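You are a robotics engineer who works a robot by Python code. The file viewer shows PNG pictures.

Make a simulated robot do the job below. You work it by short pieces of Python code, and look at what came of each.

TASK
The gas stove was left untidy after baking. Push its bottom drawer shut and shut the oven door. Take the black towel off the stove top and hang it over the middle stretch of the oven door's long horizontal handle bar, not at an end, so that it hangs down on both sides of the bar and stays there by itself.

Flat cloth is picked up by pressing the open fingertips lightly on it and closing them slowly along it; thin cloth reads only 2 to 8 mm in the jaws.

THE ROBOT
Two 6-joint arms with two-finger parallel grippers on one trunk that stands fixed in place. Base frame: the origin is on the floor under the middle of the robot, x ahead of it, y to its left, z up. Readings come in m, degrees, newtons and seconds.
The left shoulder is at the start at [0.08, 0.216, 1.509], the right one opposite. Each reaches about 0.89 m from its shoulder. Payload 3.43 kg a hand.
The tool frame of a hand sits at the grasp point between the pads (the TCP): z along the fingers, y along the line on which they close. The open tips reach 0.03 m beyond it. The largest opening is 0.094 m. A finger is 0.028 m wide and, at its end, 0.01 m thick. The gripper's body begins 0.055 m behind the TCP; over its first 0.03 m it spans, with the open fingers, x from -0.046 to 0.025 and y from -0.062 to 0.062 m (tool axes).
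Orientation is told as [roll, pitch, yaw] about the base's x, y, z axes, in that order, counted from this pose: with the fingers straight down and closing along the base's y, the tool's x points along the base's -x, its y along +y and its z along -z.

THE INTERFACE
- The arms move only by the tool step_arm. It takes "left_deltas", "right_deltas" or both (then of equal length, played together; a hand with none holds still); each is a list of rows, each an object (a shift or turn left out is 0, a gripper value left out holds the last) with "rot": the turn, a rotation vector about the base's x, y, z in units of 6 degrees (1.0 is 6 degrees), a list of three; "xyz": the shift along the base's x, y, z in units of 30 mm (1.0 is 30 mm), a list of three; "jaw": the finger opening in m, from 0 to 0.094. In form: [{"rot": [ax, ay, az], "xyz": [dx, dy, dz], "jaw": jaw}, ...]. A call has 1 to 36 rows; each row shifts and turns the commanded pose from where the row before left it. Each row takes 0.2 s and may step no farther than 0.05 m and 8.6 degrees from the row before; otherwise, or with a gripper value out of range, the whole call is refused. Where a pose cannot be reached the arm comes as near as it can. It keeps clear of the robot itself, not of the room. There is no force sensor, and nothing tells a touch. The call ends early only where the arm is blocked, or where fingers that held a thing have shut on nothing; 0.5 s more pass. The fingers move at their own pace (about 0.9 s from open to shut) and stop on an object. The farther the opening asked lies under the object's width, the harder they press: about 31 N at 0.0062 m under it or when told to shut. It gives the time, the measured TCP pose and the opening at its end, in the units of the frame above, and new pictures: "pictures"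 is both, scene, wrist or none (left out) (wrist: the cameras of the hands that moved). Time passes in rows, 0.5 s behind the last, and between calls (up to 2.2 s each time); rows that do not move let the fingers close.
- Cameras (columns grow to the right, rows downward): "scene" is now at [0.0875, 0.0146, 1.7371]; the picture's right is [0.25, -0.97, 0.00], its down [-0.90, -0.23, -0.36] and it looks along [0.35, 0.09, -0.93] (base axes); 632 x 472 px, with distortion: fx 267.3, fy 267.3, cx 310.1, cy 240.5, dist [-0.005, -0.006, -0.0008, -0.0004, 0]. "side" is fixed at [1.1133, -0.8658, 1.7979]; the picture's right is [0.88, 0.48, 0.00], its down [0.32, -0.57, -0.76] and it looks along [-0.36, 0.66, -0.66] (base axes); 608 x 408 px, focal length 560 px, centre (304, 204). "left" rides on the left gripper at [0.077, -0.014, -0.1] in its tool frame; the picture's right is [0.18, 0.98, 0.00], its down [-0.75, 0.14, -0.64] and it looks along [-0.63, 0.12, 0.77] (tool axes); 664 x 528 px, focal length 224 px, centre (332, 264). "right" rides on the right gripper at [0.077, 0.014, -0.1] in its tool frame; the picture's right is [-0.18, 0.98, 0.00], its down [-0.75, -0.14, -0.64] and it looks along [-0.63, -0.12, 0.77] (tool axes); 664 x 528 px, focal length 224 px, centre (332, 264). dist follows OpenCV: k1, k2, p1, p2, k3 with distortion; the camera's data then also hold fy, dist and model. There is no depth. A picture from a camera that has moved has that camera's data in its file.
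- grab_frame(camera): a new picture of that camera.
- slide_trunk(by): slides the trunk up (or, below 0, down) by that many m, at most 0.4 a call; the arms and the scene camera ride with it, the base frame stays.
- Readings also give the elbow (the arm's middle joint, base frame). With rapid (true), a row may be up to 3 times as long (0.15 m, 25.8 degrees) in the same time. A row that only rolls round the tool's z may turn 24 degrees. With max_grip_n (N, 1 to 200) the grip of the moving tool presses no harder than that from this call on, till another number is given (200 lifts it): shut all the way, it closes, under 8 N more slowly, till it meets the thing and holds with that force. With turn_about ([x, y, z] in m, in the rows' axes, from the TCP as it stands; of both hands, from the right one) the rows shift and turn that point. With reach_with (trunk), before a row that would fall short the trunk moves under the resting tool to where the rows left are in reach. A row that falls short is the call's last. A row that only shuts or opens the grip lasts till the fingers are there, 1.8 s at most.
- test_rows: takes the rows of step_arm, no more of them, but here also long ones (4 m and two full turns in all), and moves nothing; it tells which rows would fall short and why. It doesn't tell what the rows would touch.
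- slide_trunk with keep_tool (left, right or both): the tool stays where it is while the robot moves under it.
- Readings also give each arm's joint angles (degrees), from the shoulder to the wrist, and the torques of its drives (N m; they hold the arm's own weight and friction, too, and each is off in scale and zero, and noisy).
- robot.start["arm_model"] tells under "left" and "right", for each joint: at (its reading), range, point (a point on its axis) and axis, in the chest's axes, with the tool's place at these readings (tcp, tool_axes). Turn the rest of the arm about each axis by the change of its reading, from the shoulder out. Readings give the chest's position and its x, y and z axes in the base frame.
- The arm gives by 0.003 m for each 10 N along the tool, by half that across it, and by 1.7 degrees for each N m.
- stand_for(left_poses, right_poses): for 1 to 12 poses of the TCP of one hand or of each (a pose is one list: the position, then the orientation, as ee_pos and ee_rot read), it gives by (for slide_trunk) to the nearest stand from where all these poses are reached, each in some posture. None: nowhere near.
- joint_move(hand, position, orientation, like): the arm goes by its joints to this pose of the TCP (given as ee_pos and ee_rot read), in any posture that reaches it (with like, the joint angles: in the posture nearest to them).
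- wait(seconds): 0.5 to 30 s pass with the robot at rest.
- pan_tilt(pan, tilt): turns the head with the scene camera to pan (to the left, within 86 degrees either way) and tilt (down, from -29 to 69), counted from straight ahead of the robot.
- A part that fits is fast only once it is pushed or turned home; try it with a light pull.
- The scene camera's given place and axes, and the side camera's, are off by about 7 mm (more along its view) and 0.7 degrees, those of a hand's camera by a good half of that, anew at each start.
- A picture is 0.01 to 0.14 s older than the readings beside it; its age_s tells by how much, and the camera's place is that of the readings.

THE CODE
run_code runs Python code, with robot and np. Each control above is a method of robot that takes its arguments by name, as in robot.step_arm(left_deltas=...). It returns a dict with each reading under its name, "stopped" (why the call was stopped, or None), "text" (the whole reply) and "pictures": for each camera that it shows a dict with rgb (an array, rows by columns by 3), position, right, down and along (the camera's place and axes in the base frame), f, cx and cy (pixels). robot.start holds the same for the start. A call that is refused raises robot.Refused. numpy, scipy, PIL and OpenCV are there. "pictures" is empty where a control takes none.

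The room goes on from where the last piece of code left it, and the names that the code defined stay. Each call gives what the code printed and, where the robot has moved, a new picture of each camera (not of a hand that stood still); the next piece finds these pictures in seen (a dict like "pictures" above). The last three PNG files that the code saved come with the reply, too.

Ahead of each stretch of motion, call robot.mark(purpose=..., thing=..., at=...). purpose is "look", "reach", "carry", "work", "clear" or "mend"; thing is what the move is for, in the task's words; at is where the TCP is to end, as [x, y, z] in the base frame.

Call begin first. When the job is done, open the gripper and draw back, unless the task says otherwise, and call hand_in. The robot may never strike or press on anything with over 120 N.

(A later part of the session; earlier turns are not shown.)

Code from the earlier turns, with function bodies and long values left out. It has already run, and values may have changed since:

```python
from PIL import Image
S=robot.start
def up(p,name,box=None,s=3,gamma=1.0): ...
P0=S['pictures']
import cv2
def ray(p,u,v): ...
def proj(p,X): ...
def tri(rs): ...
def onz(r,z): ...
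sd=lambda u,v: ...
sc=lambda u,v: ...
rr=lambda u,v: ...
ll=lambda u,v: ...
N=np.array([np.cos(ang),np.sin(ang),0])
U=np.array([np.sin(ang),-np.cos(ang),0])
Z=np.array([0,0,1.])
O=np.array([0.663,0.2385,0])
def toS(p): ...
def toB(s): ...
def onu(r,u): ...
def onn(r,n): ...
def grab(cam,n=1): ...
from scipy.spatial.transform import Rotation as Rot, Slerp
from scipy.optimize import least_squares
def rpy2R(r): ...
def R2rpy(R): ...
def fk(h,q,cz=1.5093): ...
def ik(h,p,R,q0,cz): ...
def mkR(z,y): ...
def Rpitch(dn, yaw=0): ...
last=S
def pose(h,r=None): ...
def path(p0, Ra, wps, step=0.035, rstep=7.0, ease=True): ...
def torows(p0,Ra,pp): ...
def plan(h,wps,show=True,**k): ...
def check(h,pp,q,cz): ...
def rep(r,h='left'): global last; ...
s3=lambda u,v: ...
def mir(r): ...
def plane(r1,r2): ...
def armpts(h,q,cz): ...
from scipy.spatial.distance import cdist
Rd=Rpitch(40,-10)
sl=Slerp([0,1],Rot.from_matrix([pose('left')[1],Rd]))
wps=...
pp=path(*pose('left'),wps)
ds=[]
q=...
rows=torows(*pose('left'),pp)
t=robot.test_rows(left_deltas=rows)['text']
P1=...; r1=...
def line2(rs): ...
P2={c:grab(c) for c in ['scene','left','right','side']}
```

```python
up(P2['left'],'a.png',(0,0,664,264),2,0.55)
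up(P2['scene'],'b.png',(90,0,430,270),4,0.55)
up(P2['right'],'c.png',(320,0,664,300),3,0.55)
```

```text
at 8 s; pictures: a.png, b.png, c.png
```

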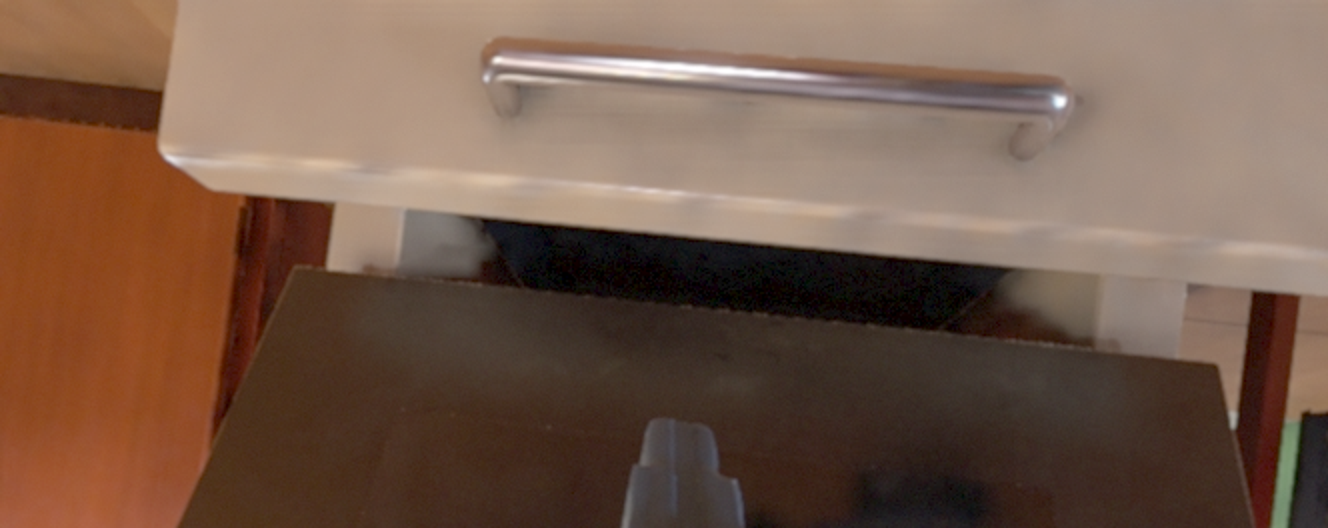

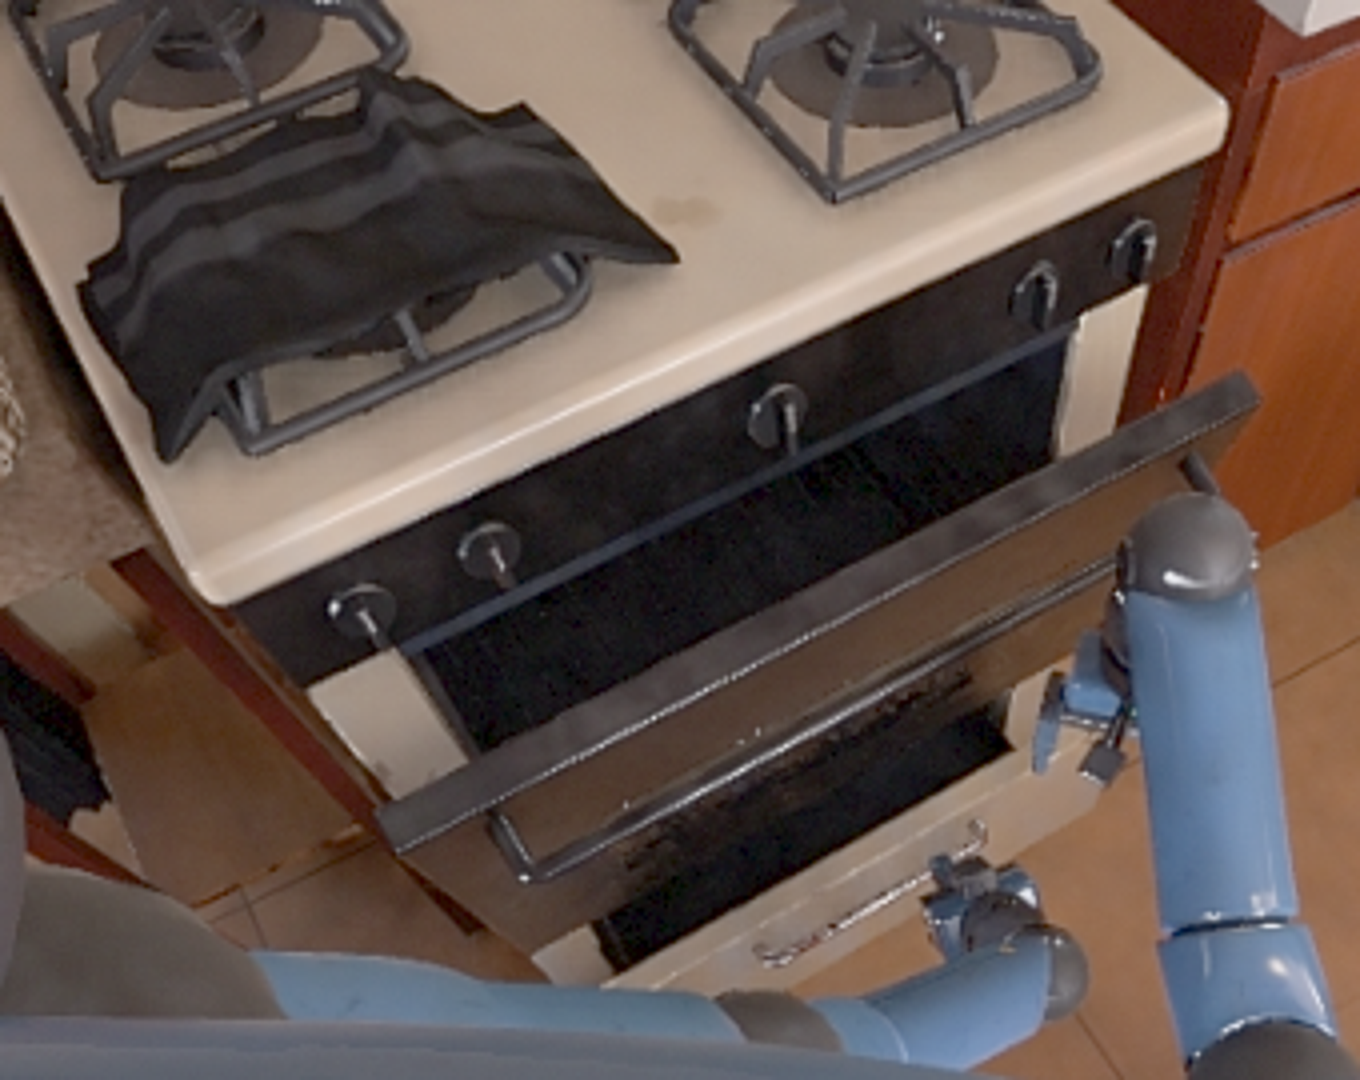

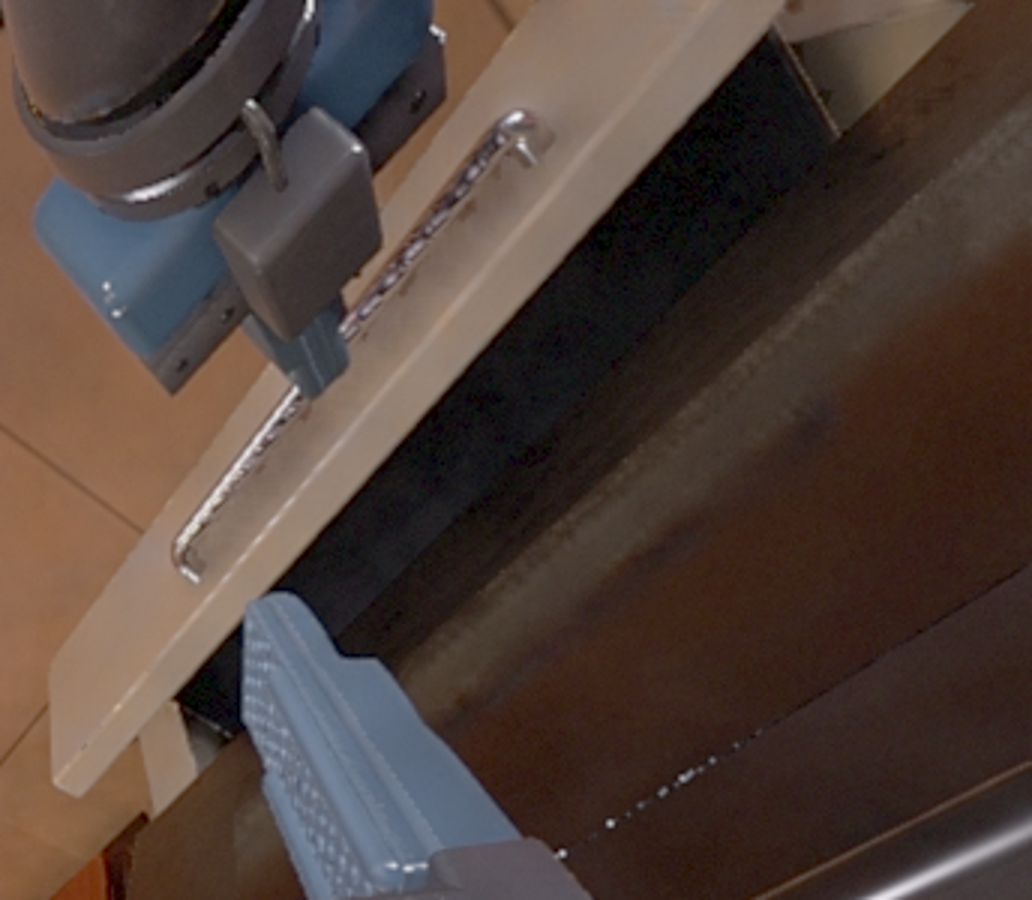

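```python
def V(cam,p,x0,y0,s): return lambda u,v:(cam,p,x0+u/s,y0+v/s)
a_sd=V('side',P0['side'],240,0,3);a_s2=V('side',P0['side'],300,70,8);a_s3=V('side',P0['side'],300,160,7);a_s4=V('side',P0['side'],180,110,7)
a_c1=V('scene',P1['scene'],150,90,6);a_c2=V('scene',P2['scene'],90,0,4);a_c0=V('scene',P0['scene'],100,0,4)
a_r0=V('right',P0['right'],300,0,3);a_r2=V('right',P2['right'],320,0,3)
a_l0=V('left',P0['left'],80,0,3);a_l1=V('left',P1['left'],0,40,2);a_l2=V('left',P2['left'],0,0,2)
OBS={
'towFR':[a_s2(586,677),a_c1(760,399),a_c2(680,261),a_r0(988,719),a_l0(541,824)],
'towBR':[a_s2(1102,548),a_c1(593,204),a_c2(523,102)],
'towFL':[a_c1(266,629),a_c2(167,463),a_l0(1220,427)],
'towBL':[a_c1(153,417),a_c2(78,287),a_l0(1302,765)],
'stain':[a_s2(735,698),a_c1(768,338),a_c2(685,210),a_r0(950,800)],
'doorRo':[a_s3(455,1140),a_r0(98,855),a_l0(83,770),a_l1(96,215),a_c2(1262,398)],
'doorRi':[a_s3(542,1106),a_r0(126,876),a_l0(116,801),a_l1(148,255),a_c2(1240,370)],
'doorLo':[a_s4(675,255),a_c2(398,852)],
'doorLi':[a_s4(730,228),a_c2(376,812)],
'K1':[a_c2(362,610),a_l1(1105,496),a_c1(443,750)],
'K2':[a_c2(489,550),a_l1(982,480),a_c1(567,680)],
'K3':[a_c2(778,415),a_c1(860,522),a_r0(705,606),a_s3(380,203)],
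'K4':[a_c2(1036,292),a_l1(438,406),a_c1(1120,382),a_s3(612,578)],
'K5':[a_c2(1133,249),a_l1(335,392),a_c1(1222,327),a_s3(724,760)],
'panR':[a_l1(274,333),a_s3(812,985)],
'panL':[a_l1(1189,443),a_c2(298,690)],
'dbR':[a_l2(295,267)],
'dbL':[a_l2(1217,365),a_c2(532,957)],
'drRo':[a_l2(162,152),a_r2(56,782),a_r0(108,618),a_c1(1256,735)],
'drRi':[a_l2(213,190),a_r2(80,797),a_r0(128,628),a_c1(1238,718)],
'drLo':[a_sd(137,738)],'drLi':[a_sd(158,732)],
'dhR':[a_l2(497,58),a_r2(182,550),a_r0(192,447),a_c2(980,845),a_sd(252,1102)],
'dhL':[a_l2(1058,98),a_r2(513,122),a_r0(372,172),a_c2(772,962),a_sd(170,897)],
'hR':[a_l1(118,100),a_s3(255,1100),a_r0(102,750),a_l0(101,668)],
'hL':[a_c2(533,873),a_c0(600,1028),a_s4(630,425)],
'gFRl':[a_c1(915,325),a_c2(835,196),a_s3(617,125),a_r0(712,878)],
'gFLl':[a_c1(348,615),a_c2(250,450),a_s2(265,247),a_l0(1073,467)],
'tip1':[a_s4(707,715)],
'tip2':[a_r2(310,375)][:0],
}
del OBS['tip2']
p1,R1=pose('left',r1);KNOWN={'tip1':p1+0.03*R1[:,2]}
PAIRS=[('doorRo','doorLo'),('doorRi','doorLi'),('K5','K1'),('K4','K2'),('panR','panL'),('dbR','dbL'),('drRo','drLo'),('drRi','drLi'),('dhR','dhL'),('hR','hL'),('K3','K3')]
SAMEZ=[('gFRl','gFLl'),('K3','K2'),('K3','K1')]
CAMS=['scene','side','left','right'];CE={c:np.zeros(6) for c in CAMS}
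def corr(cam,p,e=None):
    e=CE[cam] if e is None else e
    Rm=np.c_[p['right'],p['down'],p['along']];R2=Rm@Rot.from_rotvec(e[3:]).as_matrix()
    q=dict(p);q['position']=p['position']+Rm@e[:3];q['right'],q['down'],q['along']=R2.T;return q
XB={}
def BA(show=True):
    global U,N,O
    ks=list(OBS);x0=[]
    for k in ks:
        if k in XB: x0.append(XB[k])
        elif len(OBS[k])>1: x0.append(tri([ray(p,u,v) for c,p,u,v in OBS[k]])[0])
        else:
            c,p,u,v=OBS[k][0];o,d=ray(p,u,v);x0.append(o+d*(1.8 if c=='side' else 0.4))
    x0=np.r_[np.concatenate([CE[c] for c in CAMS]),np.arctan2(N[1],N[0]),0,np.ravel(x0)]
    def f(x,det=False):
        ce={c:x[6*i:6*i+6] for i,c in enumerate(CAMS)};a,u0=x[24:26];Xs=dict(zip(ks,x[26:].reshape(-1,3)))
        n_=np.array([np.cos(a),np.sin(a),0]);u_=np.array([np.sin(a),-np.cos(a),0]);res=[];D={};cache={}
        for c in CAMS:
            s=1 if c in('scene','side') else 0.6
            res+=list(ce[c]/(s*np.array([.005,.005,.008,.009,.009,.009])))
        for k in ks:
            D[k]=[]
            for c,p,u,v in OBS[k]:
                if id(p) not in cache: cache[id(p)]=corr(c,p,ce[c])
                e=proj(cache[id(p)],Xs[k])-[u,v];res+=list(e/(0.7 if c in('scene','side') else 1.0));D[k].append(round(float(np.linalg.norm(e)),1))
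        for k in KNOWN: res+=list((Xs[k]-KNOWN[k])/0.0015)
        for A,B in PAIRS:
            d=Xs[A]-Xs[B];res+=[d@n_/.0007,d[2]/.0007,(((Xs[A]+Xs[B])/2-O)@u_-u0)/.001]
        for A,B in SAMEZ: res.append((Xs[A][2]-Xs[B][2])/.001)
        return (ce,n_,u_,u0,Xs,D) if det else np.array(res)
    s=least_squares(f,x0,loss='soft_l1',f_scale=1.5,x_scale=0.01,max_nfev=40)
    ce,N,U,u0,Xs,D=f(s.x,True);CE.update(ce);O=O+u0*U;XB.update(Xs)
    print('yaw',np.degrees(s.x[24]),'O',O,'cost',s.cost)
    for c in CAMS: print(c,CE[c][:3]*1000,np.degrees(CE[c][3:]))
    if show:
        for k in ks: print(k,toS(Xs[k]).round(4).tolist(),D[k])
BA()
```

```text
yaw 46.75569562260805 O [0.671 0.231 0.   ] cost 794.3727796992489
scene [  6.924  -5.064 -10.809] [-0.531 -0.165 -0.057]
side [ 0.44  -0.502 -4.698] [-0.118  0.096 -0.049]
left [-13.365   4.064   3.323] [-0.159 -0.225  0.18 ]
right [-0.988  7.635  3.58 ] [ 0.23  -0.02   0.128]
towFR [-0.0269, 0.0617, 0.912] [0.2, 0.4, 0.2, 0.3, 0.6]
towBR [-0.0423, 0.263, 0.9109] [0.3, 0.2, 0.2]
towFL [-0.3585, 0.0699, 0.9178] [0.8, 0.2, 0.5]
towBL [-0.3588, 0.2572, 0.9099] [0.7, 0.5, 0.3]
stain [-0.0007, 0.1036, 0.9113] [0.4, 0.5, 0.1, 0.2]
doorRo [0.3699, -0.1166, 0.7513] [0.1, 0.4, 1.0, 0.3, 0.7]
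doorRi [0.371, -0.0881, 0.7598] [0.5, 0.2, 0.6, 2.6, 0.9]
doorLo [-0.3702, -0.1169, 0.751] [0.9, 0.6]
doorLi [-0.3705, -0.0884, 0.7596] [0.9, 0.1]
K1 [-0.3087, -0.0011, 0.8312] [0.2, 0.6, 0.4]
K2 [-0.2192, -0.0004, 0.8314] [0.5, 0.8, 0.1]
K3 [-0.0003, -0.0004, 0.8311] [0.6, 0.8, 1.0, 0.7]
K4 [0.2177, -0.0002, 0.8315] [0.4, 0.9, 0.7, 0.2]
K5 [0.3071, -0.0008, 0.8312] [0.6, 0.9, 1.1, 0.4]
panR [0.3728, 0.0066, 0.7863] [1.8, 0.4]
panL [-0.3725, 0.0066, 0.7859] [2.2, 0.6]
dbR [0.3279, -0.0341, 0.3245] [4.3]
dbL [-0.3311, -0.0443, 0.3244] [8.5, 10.8]
drRo [0.3171, -0.1299, 0.367] [47.9, 1.3, 6.5, 3.5]
drRi [0.3137, -0.1024, 0.3732] [48.6, 3.5, 6.0, 2.9]
drLo [-0.2446, -0.1299, 0.3853] [5.8]
drLi [-0.2432, -0.1084, 0.39] [5.9]
dhR [0.1456, -0.1227, 0.2401] [0.6, 1.2, 0.6, 1.7, 0.1]
dhL [-0.1475, -0.1229, 0.24] [0.3, 0.7, 0.6, 0.8, 0.5]
hR [0.3049, -0.1576, 0.7098] [0.3, 1.1, 1.6, 0.2]
hL [-0.3046, -0.1576, 0.7097] [0.6, 0.5, 0.9]
gFRl [0.0832, 0.0543, 0.9178] [0.4, 0.3, 0.1, 0.2]
gFLl [-0.3139, 0.0527, 0.9177] [0.8, 0.1, 0.2, 0.5]
tip1 [-0.128, -0.1714, 0.682] [0.7]
at 8 s; pictures: none, as the robot has not moved
```

```python
XB.update({'tip1':KNOWN['tip1'],'drRo':toB([.37,-.1,.29]),'drRi':toB([.37,-.07,.29]),'drLo':toB([-.37,-.1,.29]),'drLi':toB([-.37,-.07,.29]),'dbR':toB([.37,0,.3]),'dbL':toB([-.37,0,.3])})
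for c in CAMS: CE[c]=np.zeros(6)
BA(False);BA()
```

```text
yaw 46.64040504465945 O [0.663 0.238 0.   ] cost 24.861827629254336
scene [ -1.949   5.382 -10.928] [-0.35  -0.256  0.082]
side [ 1.122  1.201 -1.481] [ 0.081 -0.01   0.257]
left [-2.281 -0.169  2.449] [ 0.001 -0.23   0.319]
right [ 0.937 -0.49  -0.143] [0.336 0.101 0.166]
yaw 46.640405045074914 O [0.663 0.238 0.   ] cost 24.861827629254226
scene [ -1.949   5.382 -10.928] [-0.35  -0.256  0.082]
side [ 1.122  1.201 -1.481] [ 0.081 -0.01   0.257]
left [-2.281 -0.169  2.449] [ 0.001 -0.23   0.319]
right [ 0.937 -0.49  -0.143] [0.336 0.101 0.166]
towFR [-0.0262, 0.0645, 0.9069] [0.3, 0.4, 0.2, 0.3, 0.2]
towBR [-0.0414, 0.2666, 0.9066] [0.1, 0.3, 0.1]
towFL [-0.3602, 0.0737, 0.9127] [0.5, 0.3, 0.2]
towBL [-0.3613, 0.2667, 0.9019] [0.5, 0.2, 0.2]
stain [0.0004, 0.1062, 0.9066] [0.4, 0.4, 0.1, 0.3]
doorRo [0.3725, -0.1155, 0.7445] [0.3, 0.7, 0.5, 0.6, 1.0]
doorRi [0.3737, -0.0868, 0.7537] [0.4, 0.6, 1.1, 1.3, 0.8]
doorLo [-0.3726, -0.1155, 0.7444] [0.2, 0.4]
doorLi [-0.3727, -0.0869, 0.7537] [0.4, 0.3]
K1 [-0.3104, 0.0011, 0.8251] [0.0, 0.8, 0.4]
K2 [-0.2202, 0.0019, 0.8253] [0.3, 0.7, 0.2]
K3 [0.0002, 0.0014, 0.8251] [0.4, 0.8, 0.7, 0.6]
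K4 [0.2196, 0.002, 0.8253] [0.6, 0.5, 0.8, 0.1]
K5 [0.3095, 0.0013, 0.825] [0.5, 0.5, 1.3, 0.3]
panR [0.3752, 0.0084, 0.7796] [1.2, 0.4]
panL [-0.3747, 0.0086, 0.7793] [1.8, 0.5]
dbR [0.3699, 0.0007, 0.2974] [0.3]
dbL [-0.3696, 0.0007, 0.2975] [0.5, 0.7]
drRo [0.3712, -0.0966, 0.2817] [0.1, 0.2, 0.4, 0.4]
drRi [0.3689, -0.0682, 0.2841] [0.3, 0.9, 0.3, 0.6]
drLo [-0.3707, -0.0966, 0.2816] [0.3]
drLi [-0.3689, -0.0683, 0.2841] [0.1]
dhR [0.1458, -0.1241, 0.2345] [0.1, 0.7, 0.7, 1.2, 0.2]
dhL [-0.1474, -0.1243, 0.2344] [0.4, 0.8, 0.3, 0.3, 0.3]
hR [0.3068, -0.157, 0.7029] [0.5, 1.1, 1.1, 0.6]
hL [-0.3064, -0.1568, 0.7029] [0.8, 0.5, 0.2]
gFRl [0.0851, 0.0564, 0.913] [0.4, 0.2, 0.0, 0.2]
gFLl [-0.3151, 0.0559, 0.9131] [0.4, 0.2, 0.2, 0.0]
tip1 [0.0162, -0.2112, 0.8125] [0.1]
at 8 s; pictures: none, as the robot has not moved
```

```python
def cray(cam,p,u,v): return ray(corr(cam,p),u,v)
def cproj(cam,p,Xb): return proj(corr(cam,p),Xb)
rep(robot.slide_trunk(by=-0.283))
Rd=Rpitch(40,-10);zt=0.19
pp=path(*pose('left'),[(toB([-0.06,-0.145,zt]),Rd,None)],step=0.03)
pp+=[(toB([-0.06,n,zt]),Rd,None) for n in [-0.135,-0.125,-0.112,-0.097,-0.082,-0.068,-0.056,-0.046,-0.039,-0.034,-0.030]]
check('left',pp,last['left_joint angles'],last['chest position'][2])
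rows=torows(*pose('left'),pp);t=robot.test_rows(left_deltas=rows)['text'];print(t)
if 'every row' in t:
    robot.mark(purpose='work',thing='bottom drawer',at=pp[-1][0].tolist())
    r3=rep(robot.step_arm(left_deltas=rows))
    P3={c:grab(c) for c in CAMS}
```

```text
t 12.1 stopped None S [0.0107, -0.2333, 0.1898] rot [0.3, -50.1, 36.6] open 0.0 cz 0.8649
  q [-39.3, 20.0, 0.0, 34.0, -61.1, -58.3, 112.4] tau [0.49, 18.01, -0.69, 4.94, -1.02, -0.28, -0.28]
[ 0.002 -0.222  0.19 ] [-37.  17.   0.  38. -61. -58. 110.] 0.0 elb [-0.265 -0.402  0.53 ] wr [-0.025 -0.377  0.321]
[-0.016 -0.2    0.19 ] [-34.  14.   0.  44. -61. -56. 106.] 0.0 elb [-0.288 -0.397  0.522] wr [-0.043 -0.355  0.321]
[-0.033 -0.178  0.19 ] [-30.  11.   0.  49. -61. -54. 102.] 0.0 elb [-0.307 -0.392  0.516] wr [-0.06  -0.333  0.322]
[-0.051 -0.156  0.19 ] [-26.   8.   0.  52. -61. -51.  99.] 0.0 elb [-0.323 -0.389  0.512] wr [-0.078 -0.311  0.322]
[-0.06  -0.145  0.19 ] [-23.   7.   0.  53. -61. -49.  97.] 0.0 elb [-0.33  -0.388  0.51 ] wr [-0.087 -0.3    0.322]
[-0.06  -0.135  0.19 ] [-22.   8.   0.  52. -61. -48.  97.] 0.0 elb [-0.326 -0.384  0.512] wr [-0.087 -0.29   0.322]
[-0.06  -0.125  0.19 ] [-20.   9.   0.  51. -62. -47.  96.] 0.0 elb [-0.323 -0.38   0.513] wr [-0.087 -0.28   0.322]
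[-0.06  -0.112  0.19 ] [-18.  10.   0.  50. -62. -45.  96.] 0.0 elb [-0.318 -0.375  0.515] wr [-0.087 -0.267  0.322]
[-0.06  -0.097  0.19 ] [-16.  11.   0.  48. -63. -43.  95.] 0.0 elb [-0.312 -0.368  0.517] wr [-0.087 -0.252  0.322]
[-0.06  -0.082  0.19 ] [-14.  13.   0.  45. -64. -41.  95.] 0.0 elb [-0.306 -0.359  0.52 ] wr [-0.087 -0.237  0.322]
[-0.06  -0.068  0.19 ] [-12.  15.   0.  43. -65. -40.  95.] 0.0 elb [-0.299 -0.351  0.524] wr [-0.087 -0.223  0.322]
[-0.06  -0.056  0.19 ] [-11.  16.   0.  40. -66. -38.  95.] 0.0 elb [-0.293 -0.343  0.527] wr [-0.087 -0.211  0.322]
[-0.06  -0.046  0.19 ] [ -9.  18.   0.  38. -67. -37.  96.] 0.0 elb [-0.288 -0.336  0.531] wr [-0.087 -0.201  0.322]
[-0.06  -0.039  0.19 ] [ -9.  19.   0.  36. -68. -36.  97.] 0.0 elb [-0.284 -0.33   0.534] wr [-0.087 -0.194  0.322]
[-0.06  -0.034  0.19 ] [ -8.  20.   0.  35. -69. -35.  97.] 0.0 elb [-0.281 -0.326  0.536] wr [-0.087 -0.189  0.322]
[-0.06 -0.03  0.19] [ -7.  20.   0.  34. -70. -35.  98.] 0.0 elb [-0.278 -0.323  0.538] wr [-0.087 -0.185  0.322]
every row is in reach
t 15.6 stopped None S [-0.0601, -0.0316, 0.1881] rot [-0.2, -49.9, 36.6] open 0.0 cz 0.8649
  q [-7.6, 20.1, 0.0, 33.8, -69.6, -34.5, 97.7] tau [2.93, 20.41, -0.74, 6.88, -1.11, -0.56, -0.28]
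at 16 s; pictures: scene, right, left, side
```

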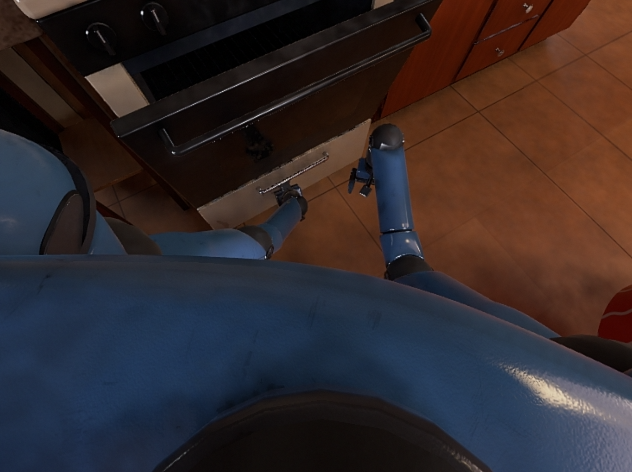

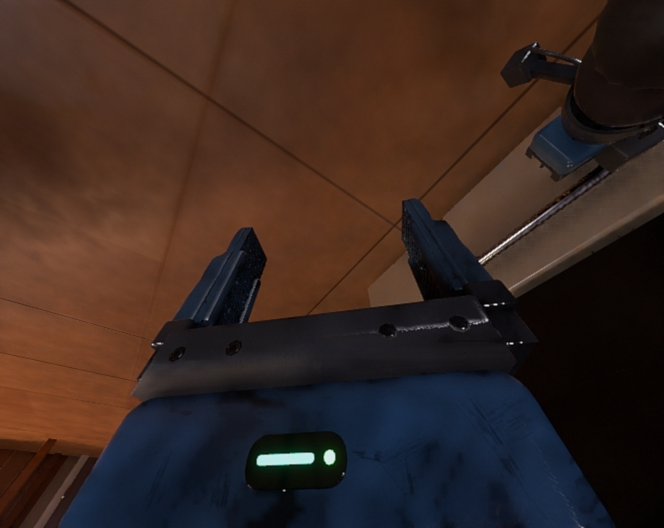

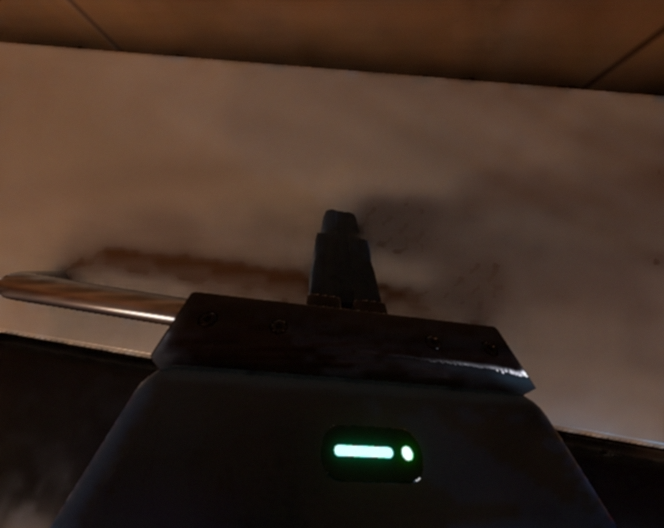

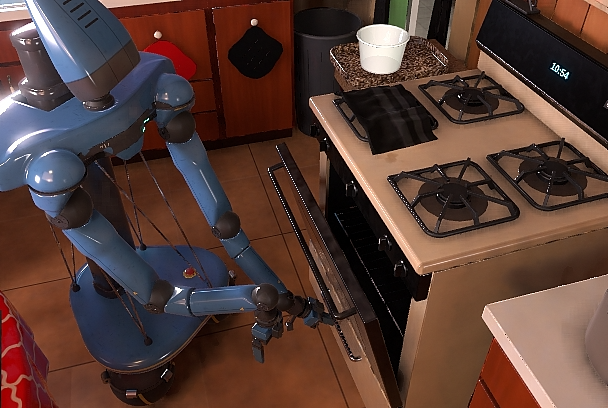

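```python
r4=rep(robot.step_arm(left_deltas=[{'xyz':(N*0.002/0.03).tolist()}]*2))
P4={c:grab(c) for c in CAMS}
up(P4['scene'],'a.png',(180,100,400,240),6,0.55)
up(P4['side'],'b.png',(290,270,430,408),7,0.6)
def overlay(cam,p,polys,name,box,s,gamma=0.55):
    im=(255*(p['rgb']/255.)**gamma).astype(np.uint8)[box[1]:box[3],box[0]:box[2]]
    im=cv2.resize(im,None,fx=s,fy=s,interpolation=cv2.INTER_CUBIC)
    for pl in polys:
        uv=[tuple(((cproj(cam,p,toB(x))-box[:2])*s).round().astype(int).tolist()) for x in pl]
        for a in uv: cv2.circle(im,a,3,(0,255,0),1)
        for a,b in zip(uv[:-1],uv[1:]): cv2.line(im,a,b,(0,255,0),1)
    Image.fromarray(im).save(name)
```

```text
t 16.3 stopped None S [-0.0601, -0.0315, 0.1881] rot [-0.2, -49.9, 36.6] open 0.0 cz 0.8666
  q [-7.6, 20.4, 0.0, 33.2, -69.8, -34.3, 98.1] tau [3.91, 22.97, -0.76, 7.46, -1.47, -0.77, -0.28]
at 16 s; pictures: scene, side, a.png, b.png
```

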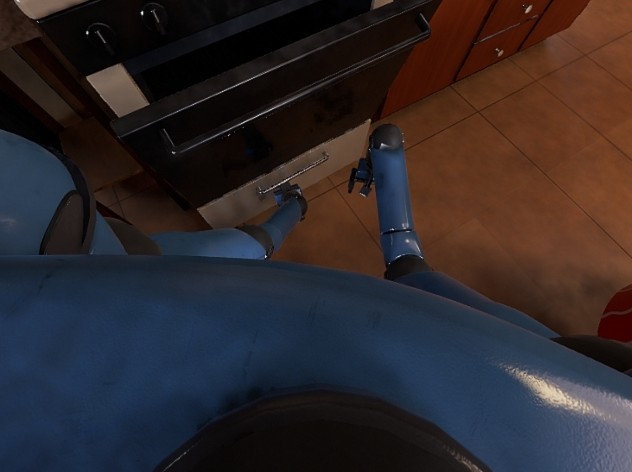

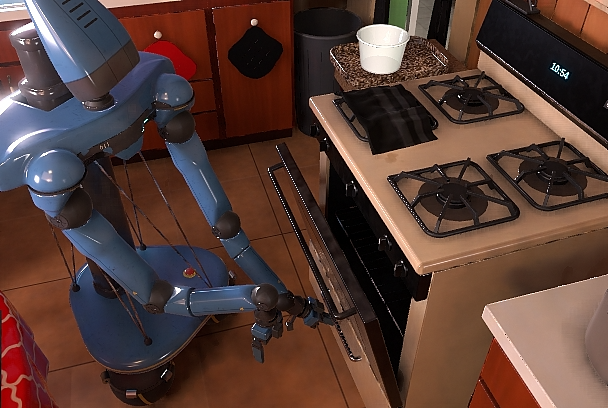

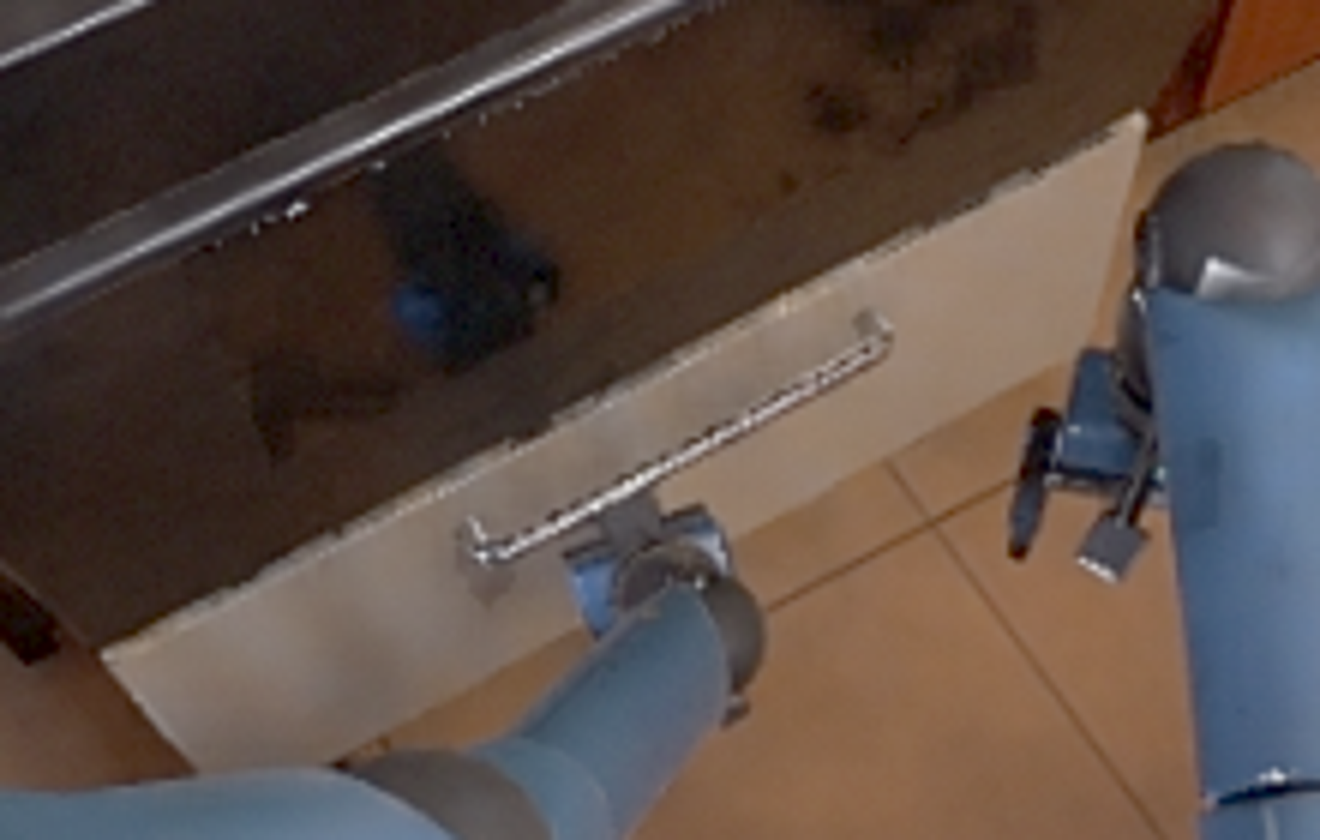

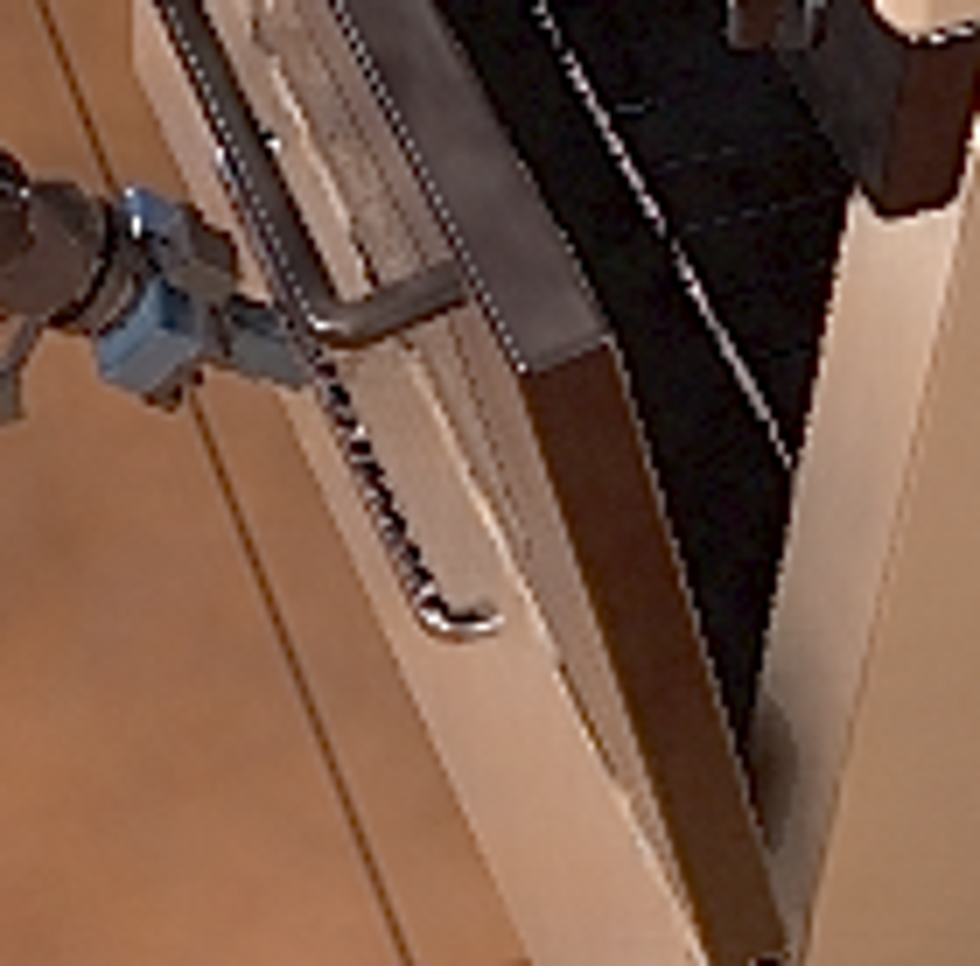

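```python
def rect(cam,p,z,ur=(-0.40,0.02),nr=(0.0,0.32),res=0.0007,gamma=0.5):
    q=corr(cam,p);us=np.arange(*ur,res);ns=np.arange(nr[1],nr[0],-res)
    G=O+us[None,:,None]*U+ns[:,None,None]*N+z*Z-q['position']
    c=np.stack([G@q['right'],G@q['down'],G@q['along']],-1)
    K=np.array([[q['f'],0,q['cx']],[0,q['f'],q['cy']],[0,0,1]])
    uv=cv2.projectPoints(c.reshape(-1,3),np.zeros(3),np.zeros(3),K,np.array(q.get('dist',np.zeros(5)),float))[0].reshape(len(ns),len(us),2).astype(np.float32)-0.5
    im=cv2.remap((255*(p['rgb']/255.)**gamma).astype(np.uint8),uv[...,0],uv[...,1],cv2.INTER_CUBIC)
    for u in np.arange(-0.4,0.41,0.05):
        for n in np.arange(-0.3,0.41,0.05): cv2.circle(im,(int((u-ur[0])/res),int((nr[1]-n)/res)),2,(0,255,0),-1)
    return im
Image.fromarray(np.vstack([np.hstack([rect('scene',P1['scene'],0.909),rect('scene',P2['scene'],0.909)]),np.hstack([rect('left',P0['left'],0.909),rect('side',P0['side'],0.909)])])).save('a.png')
```

```text
at 16 s; pictures: a.png
```

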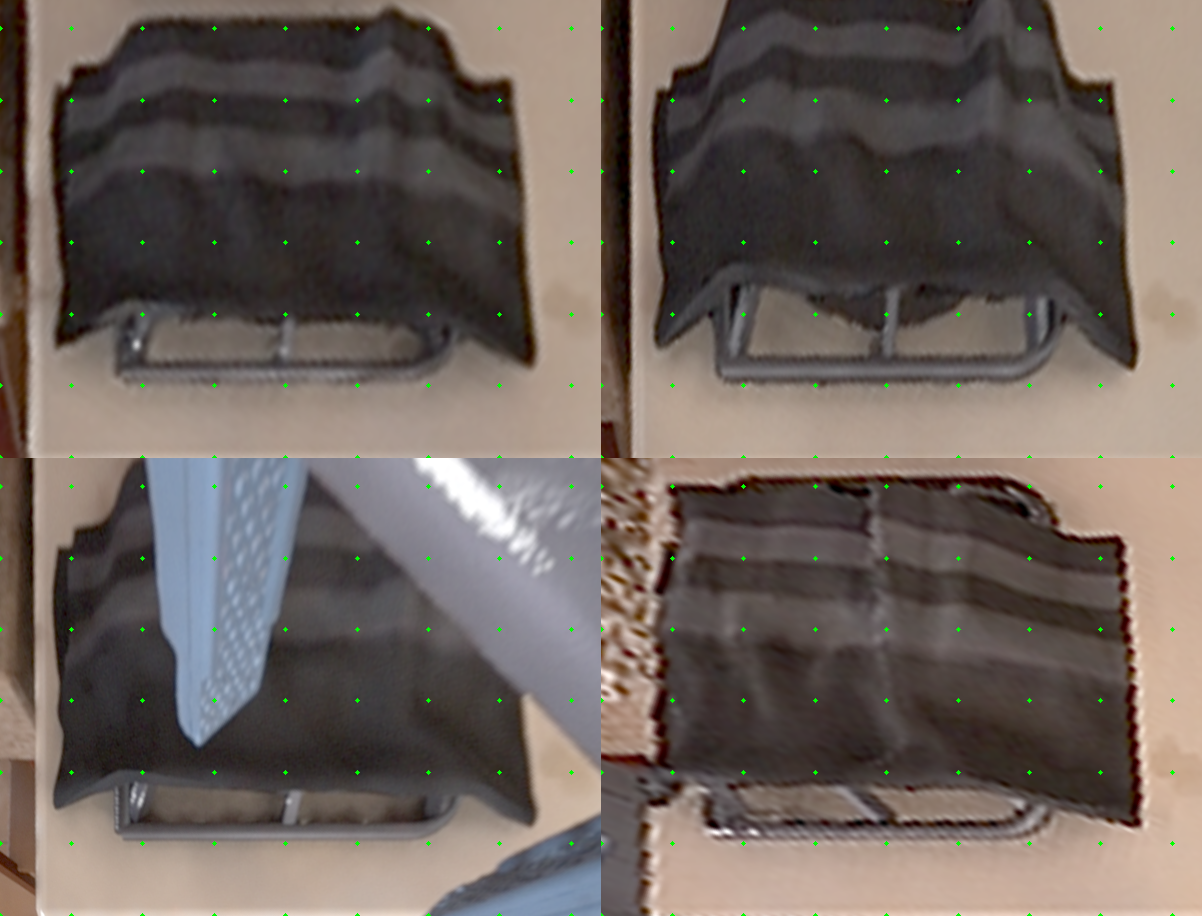

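```python
from scipy.optimize import minimize
import scipy.sparse as sp, time
def cloth(nx=15,ny=9,L=0.36,W=0.2):
    s,t=np.meshgrid(np.linspace(0,L,nx),np.linspace(-W/2,W/2,ny),indexing='ij');M=np.c_[s.ravel(),t.ravel()]
    I=lambda i,j:i*ny+j;T=[]
    for i in range(nx-1):
        for j in range(ny-1): T+=[(I(i,j),I(i+1,j),I(i+1,j+1)),(I(i,j),I(i+1,j+1),I(i,j+1))]
    E={};A=L*W/len(T);m=np.zeros(len(M))
    for a,b,c in T:
        m[[a,b,c]]+=A/3
        for e,o in(((a,b),c),((b,c),a),((c,a),b)): E.setdefault(tuple(sorted(e)),[]).append(o)
    Q=np.zeros((len(M),)*2)
    def cot(u,v): return (u@v)/abs(u[0]*v[1]-u[1]*v[0])
    for (a,b),o in E.items():
        if len(o)==2:
            c,d=o;e0=M[b]-M[a];c1=cot(e0,M[c]-M[a]);c2=cot(e0,M[d]-M[a]);c3=cot(-e0,M[c]-M[b]);c4=cot(-e0,M[d]-M[b])
            K=np.array([c3+c4,c1+c2,-c1-c3,-c2-c4]);ix=[a,b,c,d];Q[np.ix_(ix,ix)]+=np.outer(K,K)/(2*A)
    E=np.array(list(E));D=sp.csr_matrix((np.r_[np.ones(len(E)),-np.ones(len(E))],(np.r_[np.arange(len(E)),np.arange(len(E))],np.r_[E[:,0],E[:,1]])))
    return dict(M=M,D=D,l0=np.linalg.norm(D@M,axis=1),m=m,Q=sp.csr_matrix(Q),nx=nx,ny=ny)
def relax(C,x0,fix,Lb,it=6000):
    D,l0,m,Q=C['D'],C['l0'],C['m'],C['Q']*Lb**3;k=40.;DT=D.T.tocsr()
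    def f(x):
        x=x.reshape(-1,3);d=D@x;l=np.linalg.norm(d,axis=1);Qx=Q@x
        g=DT@(k*(1-l0/l)[:,None]*d)+Qx;g[:,2]+=m;g[fix]=0
        return 1e3*(0.5*k*((l-l0)**2).sum()+0.5*(x*Qx).sum()+m@x[:,2]),1e3*g.ravel()
    return minimize(f,x0.ravel(),jac=True,method='L-BFGS-B',options=dict(maxiter=it,maxfun=it*2,ftol=1e-14,gtol=1e-7)).x.reshape(-1,3)
def draw(C,x):
    im=np.full((460,560,3),255,np.uint8);G=x.reshape(C['nx'],C['ny'],3)
    for (a,b,ox,oy) in[(0,2,110,40),(1,2,290,40),(0,1,450,230)]:
        for ln in list(G)+list(G.transpose(1,0,2)): cv2.polylines(im,[np.c_[ox+ln[:,a]*1000,oy-ln[:,b]*1000].astype(np.int32)],False,(120,120,120),1)
        ln=G[-1];cv2.polylines(im,[np.c_[ox+ln[:,a]*1000,oy-ln[:,b]*1000].astype(np.int32)],False,(255,0,0),2)
    return im
C=cloth();s_,t_=C['M'].T;rng=np.random.default_rng(0);ims=[];t0=time.time()
for Lb in(0.02,0.03):
    row=[]
    for name in 'A','B','B5':
        if name=='A':
            x=np.c_[np.sign(t_)*np.maximum(abs(t_)-0.025,0)*0.8+0.08*t_,np.minimum(abs(t_),0.025)+np.maximum(abs(t_)-0.025,0)*0.5,-s_];fix=(abs(t_)<0.03)&(s_<0.03)
        elif name=='B':
            x=np.c_[t_,np.minimum(s_,0.0257),-np.maximum(s_-0.0257,0)];fix=(abs(t_)<0.01)&(s_<0.03)|((abs(t_)<0.03)&(abs(s_-0.0257)<0.01))
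        else:
            d=s_-4*0.36/14;x=np.c_[t_,0.1*d,-abs(d)];fix=(abs(t_)<0.01)&(abs(d)<0.03)|((abs(t_)<0.03)&(abs(d)<0.01))
        x=x+rng.normal(0,0.001,x.shape)*(~fix)[:,None]
        x=relax(C,x,fix,Lb,3000);row.append(draw(C,x));print(Lb,name,np.ptp(x[-9:],axis=0),time.time()-t0)
    ims.append(np.hstack(row))
Image.fromarray(np.vstack(ims)).save('a.png')
```

```text
0.02 A [0.075 0.09  0.004] 0.24466180801391602
0.02 B [0.155 0.056 0.006] 0.47858309745788574
0.02 B5 [0.158 0.054 0.01 ] 0.7026054859161377
0.03 A [0.144 0.07  0.002] 0.9238691329956055
0.03 B [0.2   0.009 0.002] 1.0956051349639893
0.03 B5 [0.199 0.011 0.001] 1.3255894184112549
at 16 s; pictures: a.png
```

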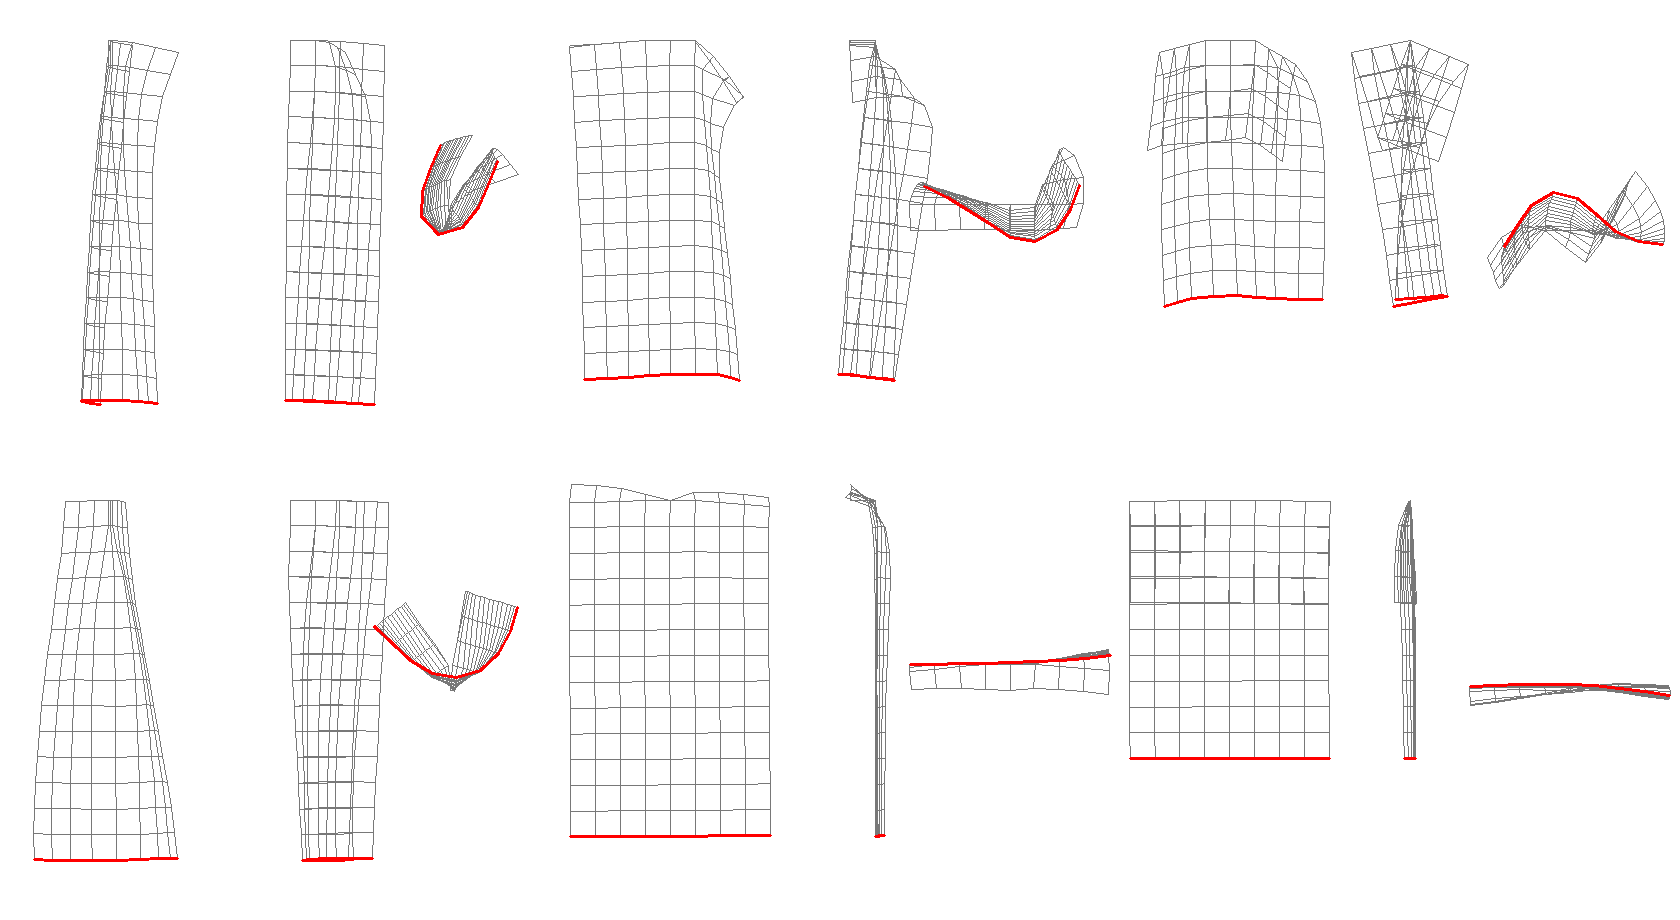

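```python
cmd=toB([-0.06,-0.026,0.19])
tgt=toB([-0.05,-0.21,0.19])
robot.mark(purpose='clear',thing='bottom drawer',at=tgt.tolist())
rep(robot.step_arm(left_deltas=torows(cmd,Rd,path(cmd,Rd,[(tgt,Rd,None)],step=0.04))))
robot.mark(purpose='reach',thing='oven door handle',at=toB([-0.06,-0.21,0.705]).tolist())
if toS(last['left_ee_pos'])[1]<-0.2:
    r5=rep(robot.slide_trunk(by=0.4))
P5={c:grab(c) for c in CAMS}
```

```text
t 17.9 stopped None S [-0.0502, -0.2095, 0.1872] rot [-0.2, -49.9, 36.7] open 0.0 cz 0.8643
  q [-34.3, 6.3, 0.0, 54.0, -59.0, -57.4, 103.5] tau [0.6, 13.25, -0.75, 5.52, -0.86, -0.09, -0.26]
t 23.2 stopped None S [-0.0507, -0.2086, 0.5875] rot [-0.2, -49.9, 36.7] open 0.0 cz 1.2647
  q [-34.3, 6.4, 0.0, 53.8, -59.0, -57.3, 103.5] tau [0.44, 12.76, -0.72, 6.05, -0.87, -0.3, -0.3]
at 23 s; pictures: scene, right, left, side
```

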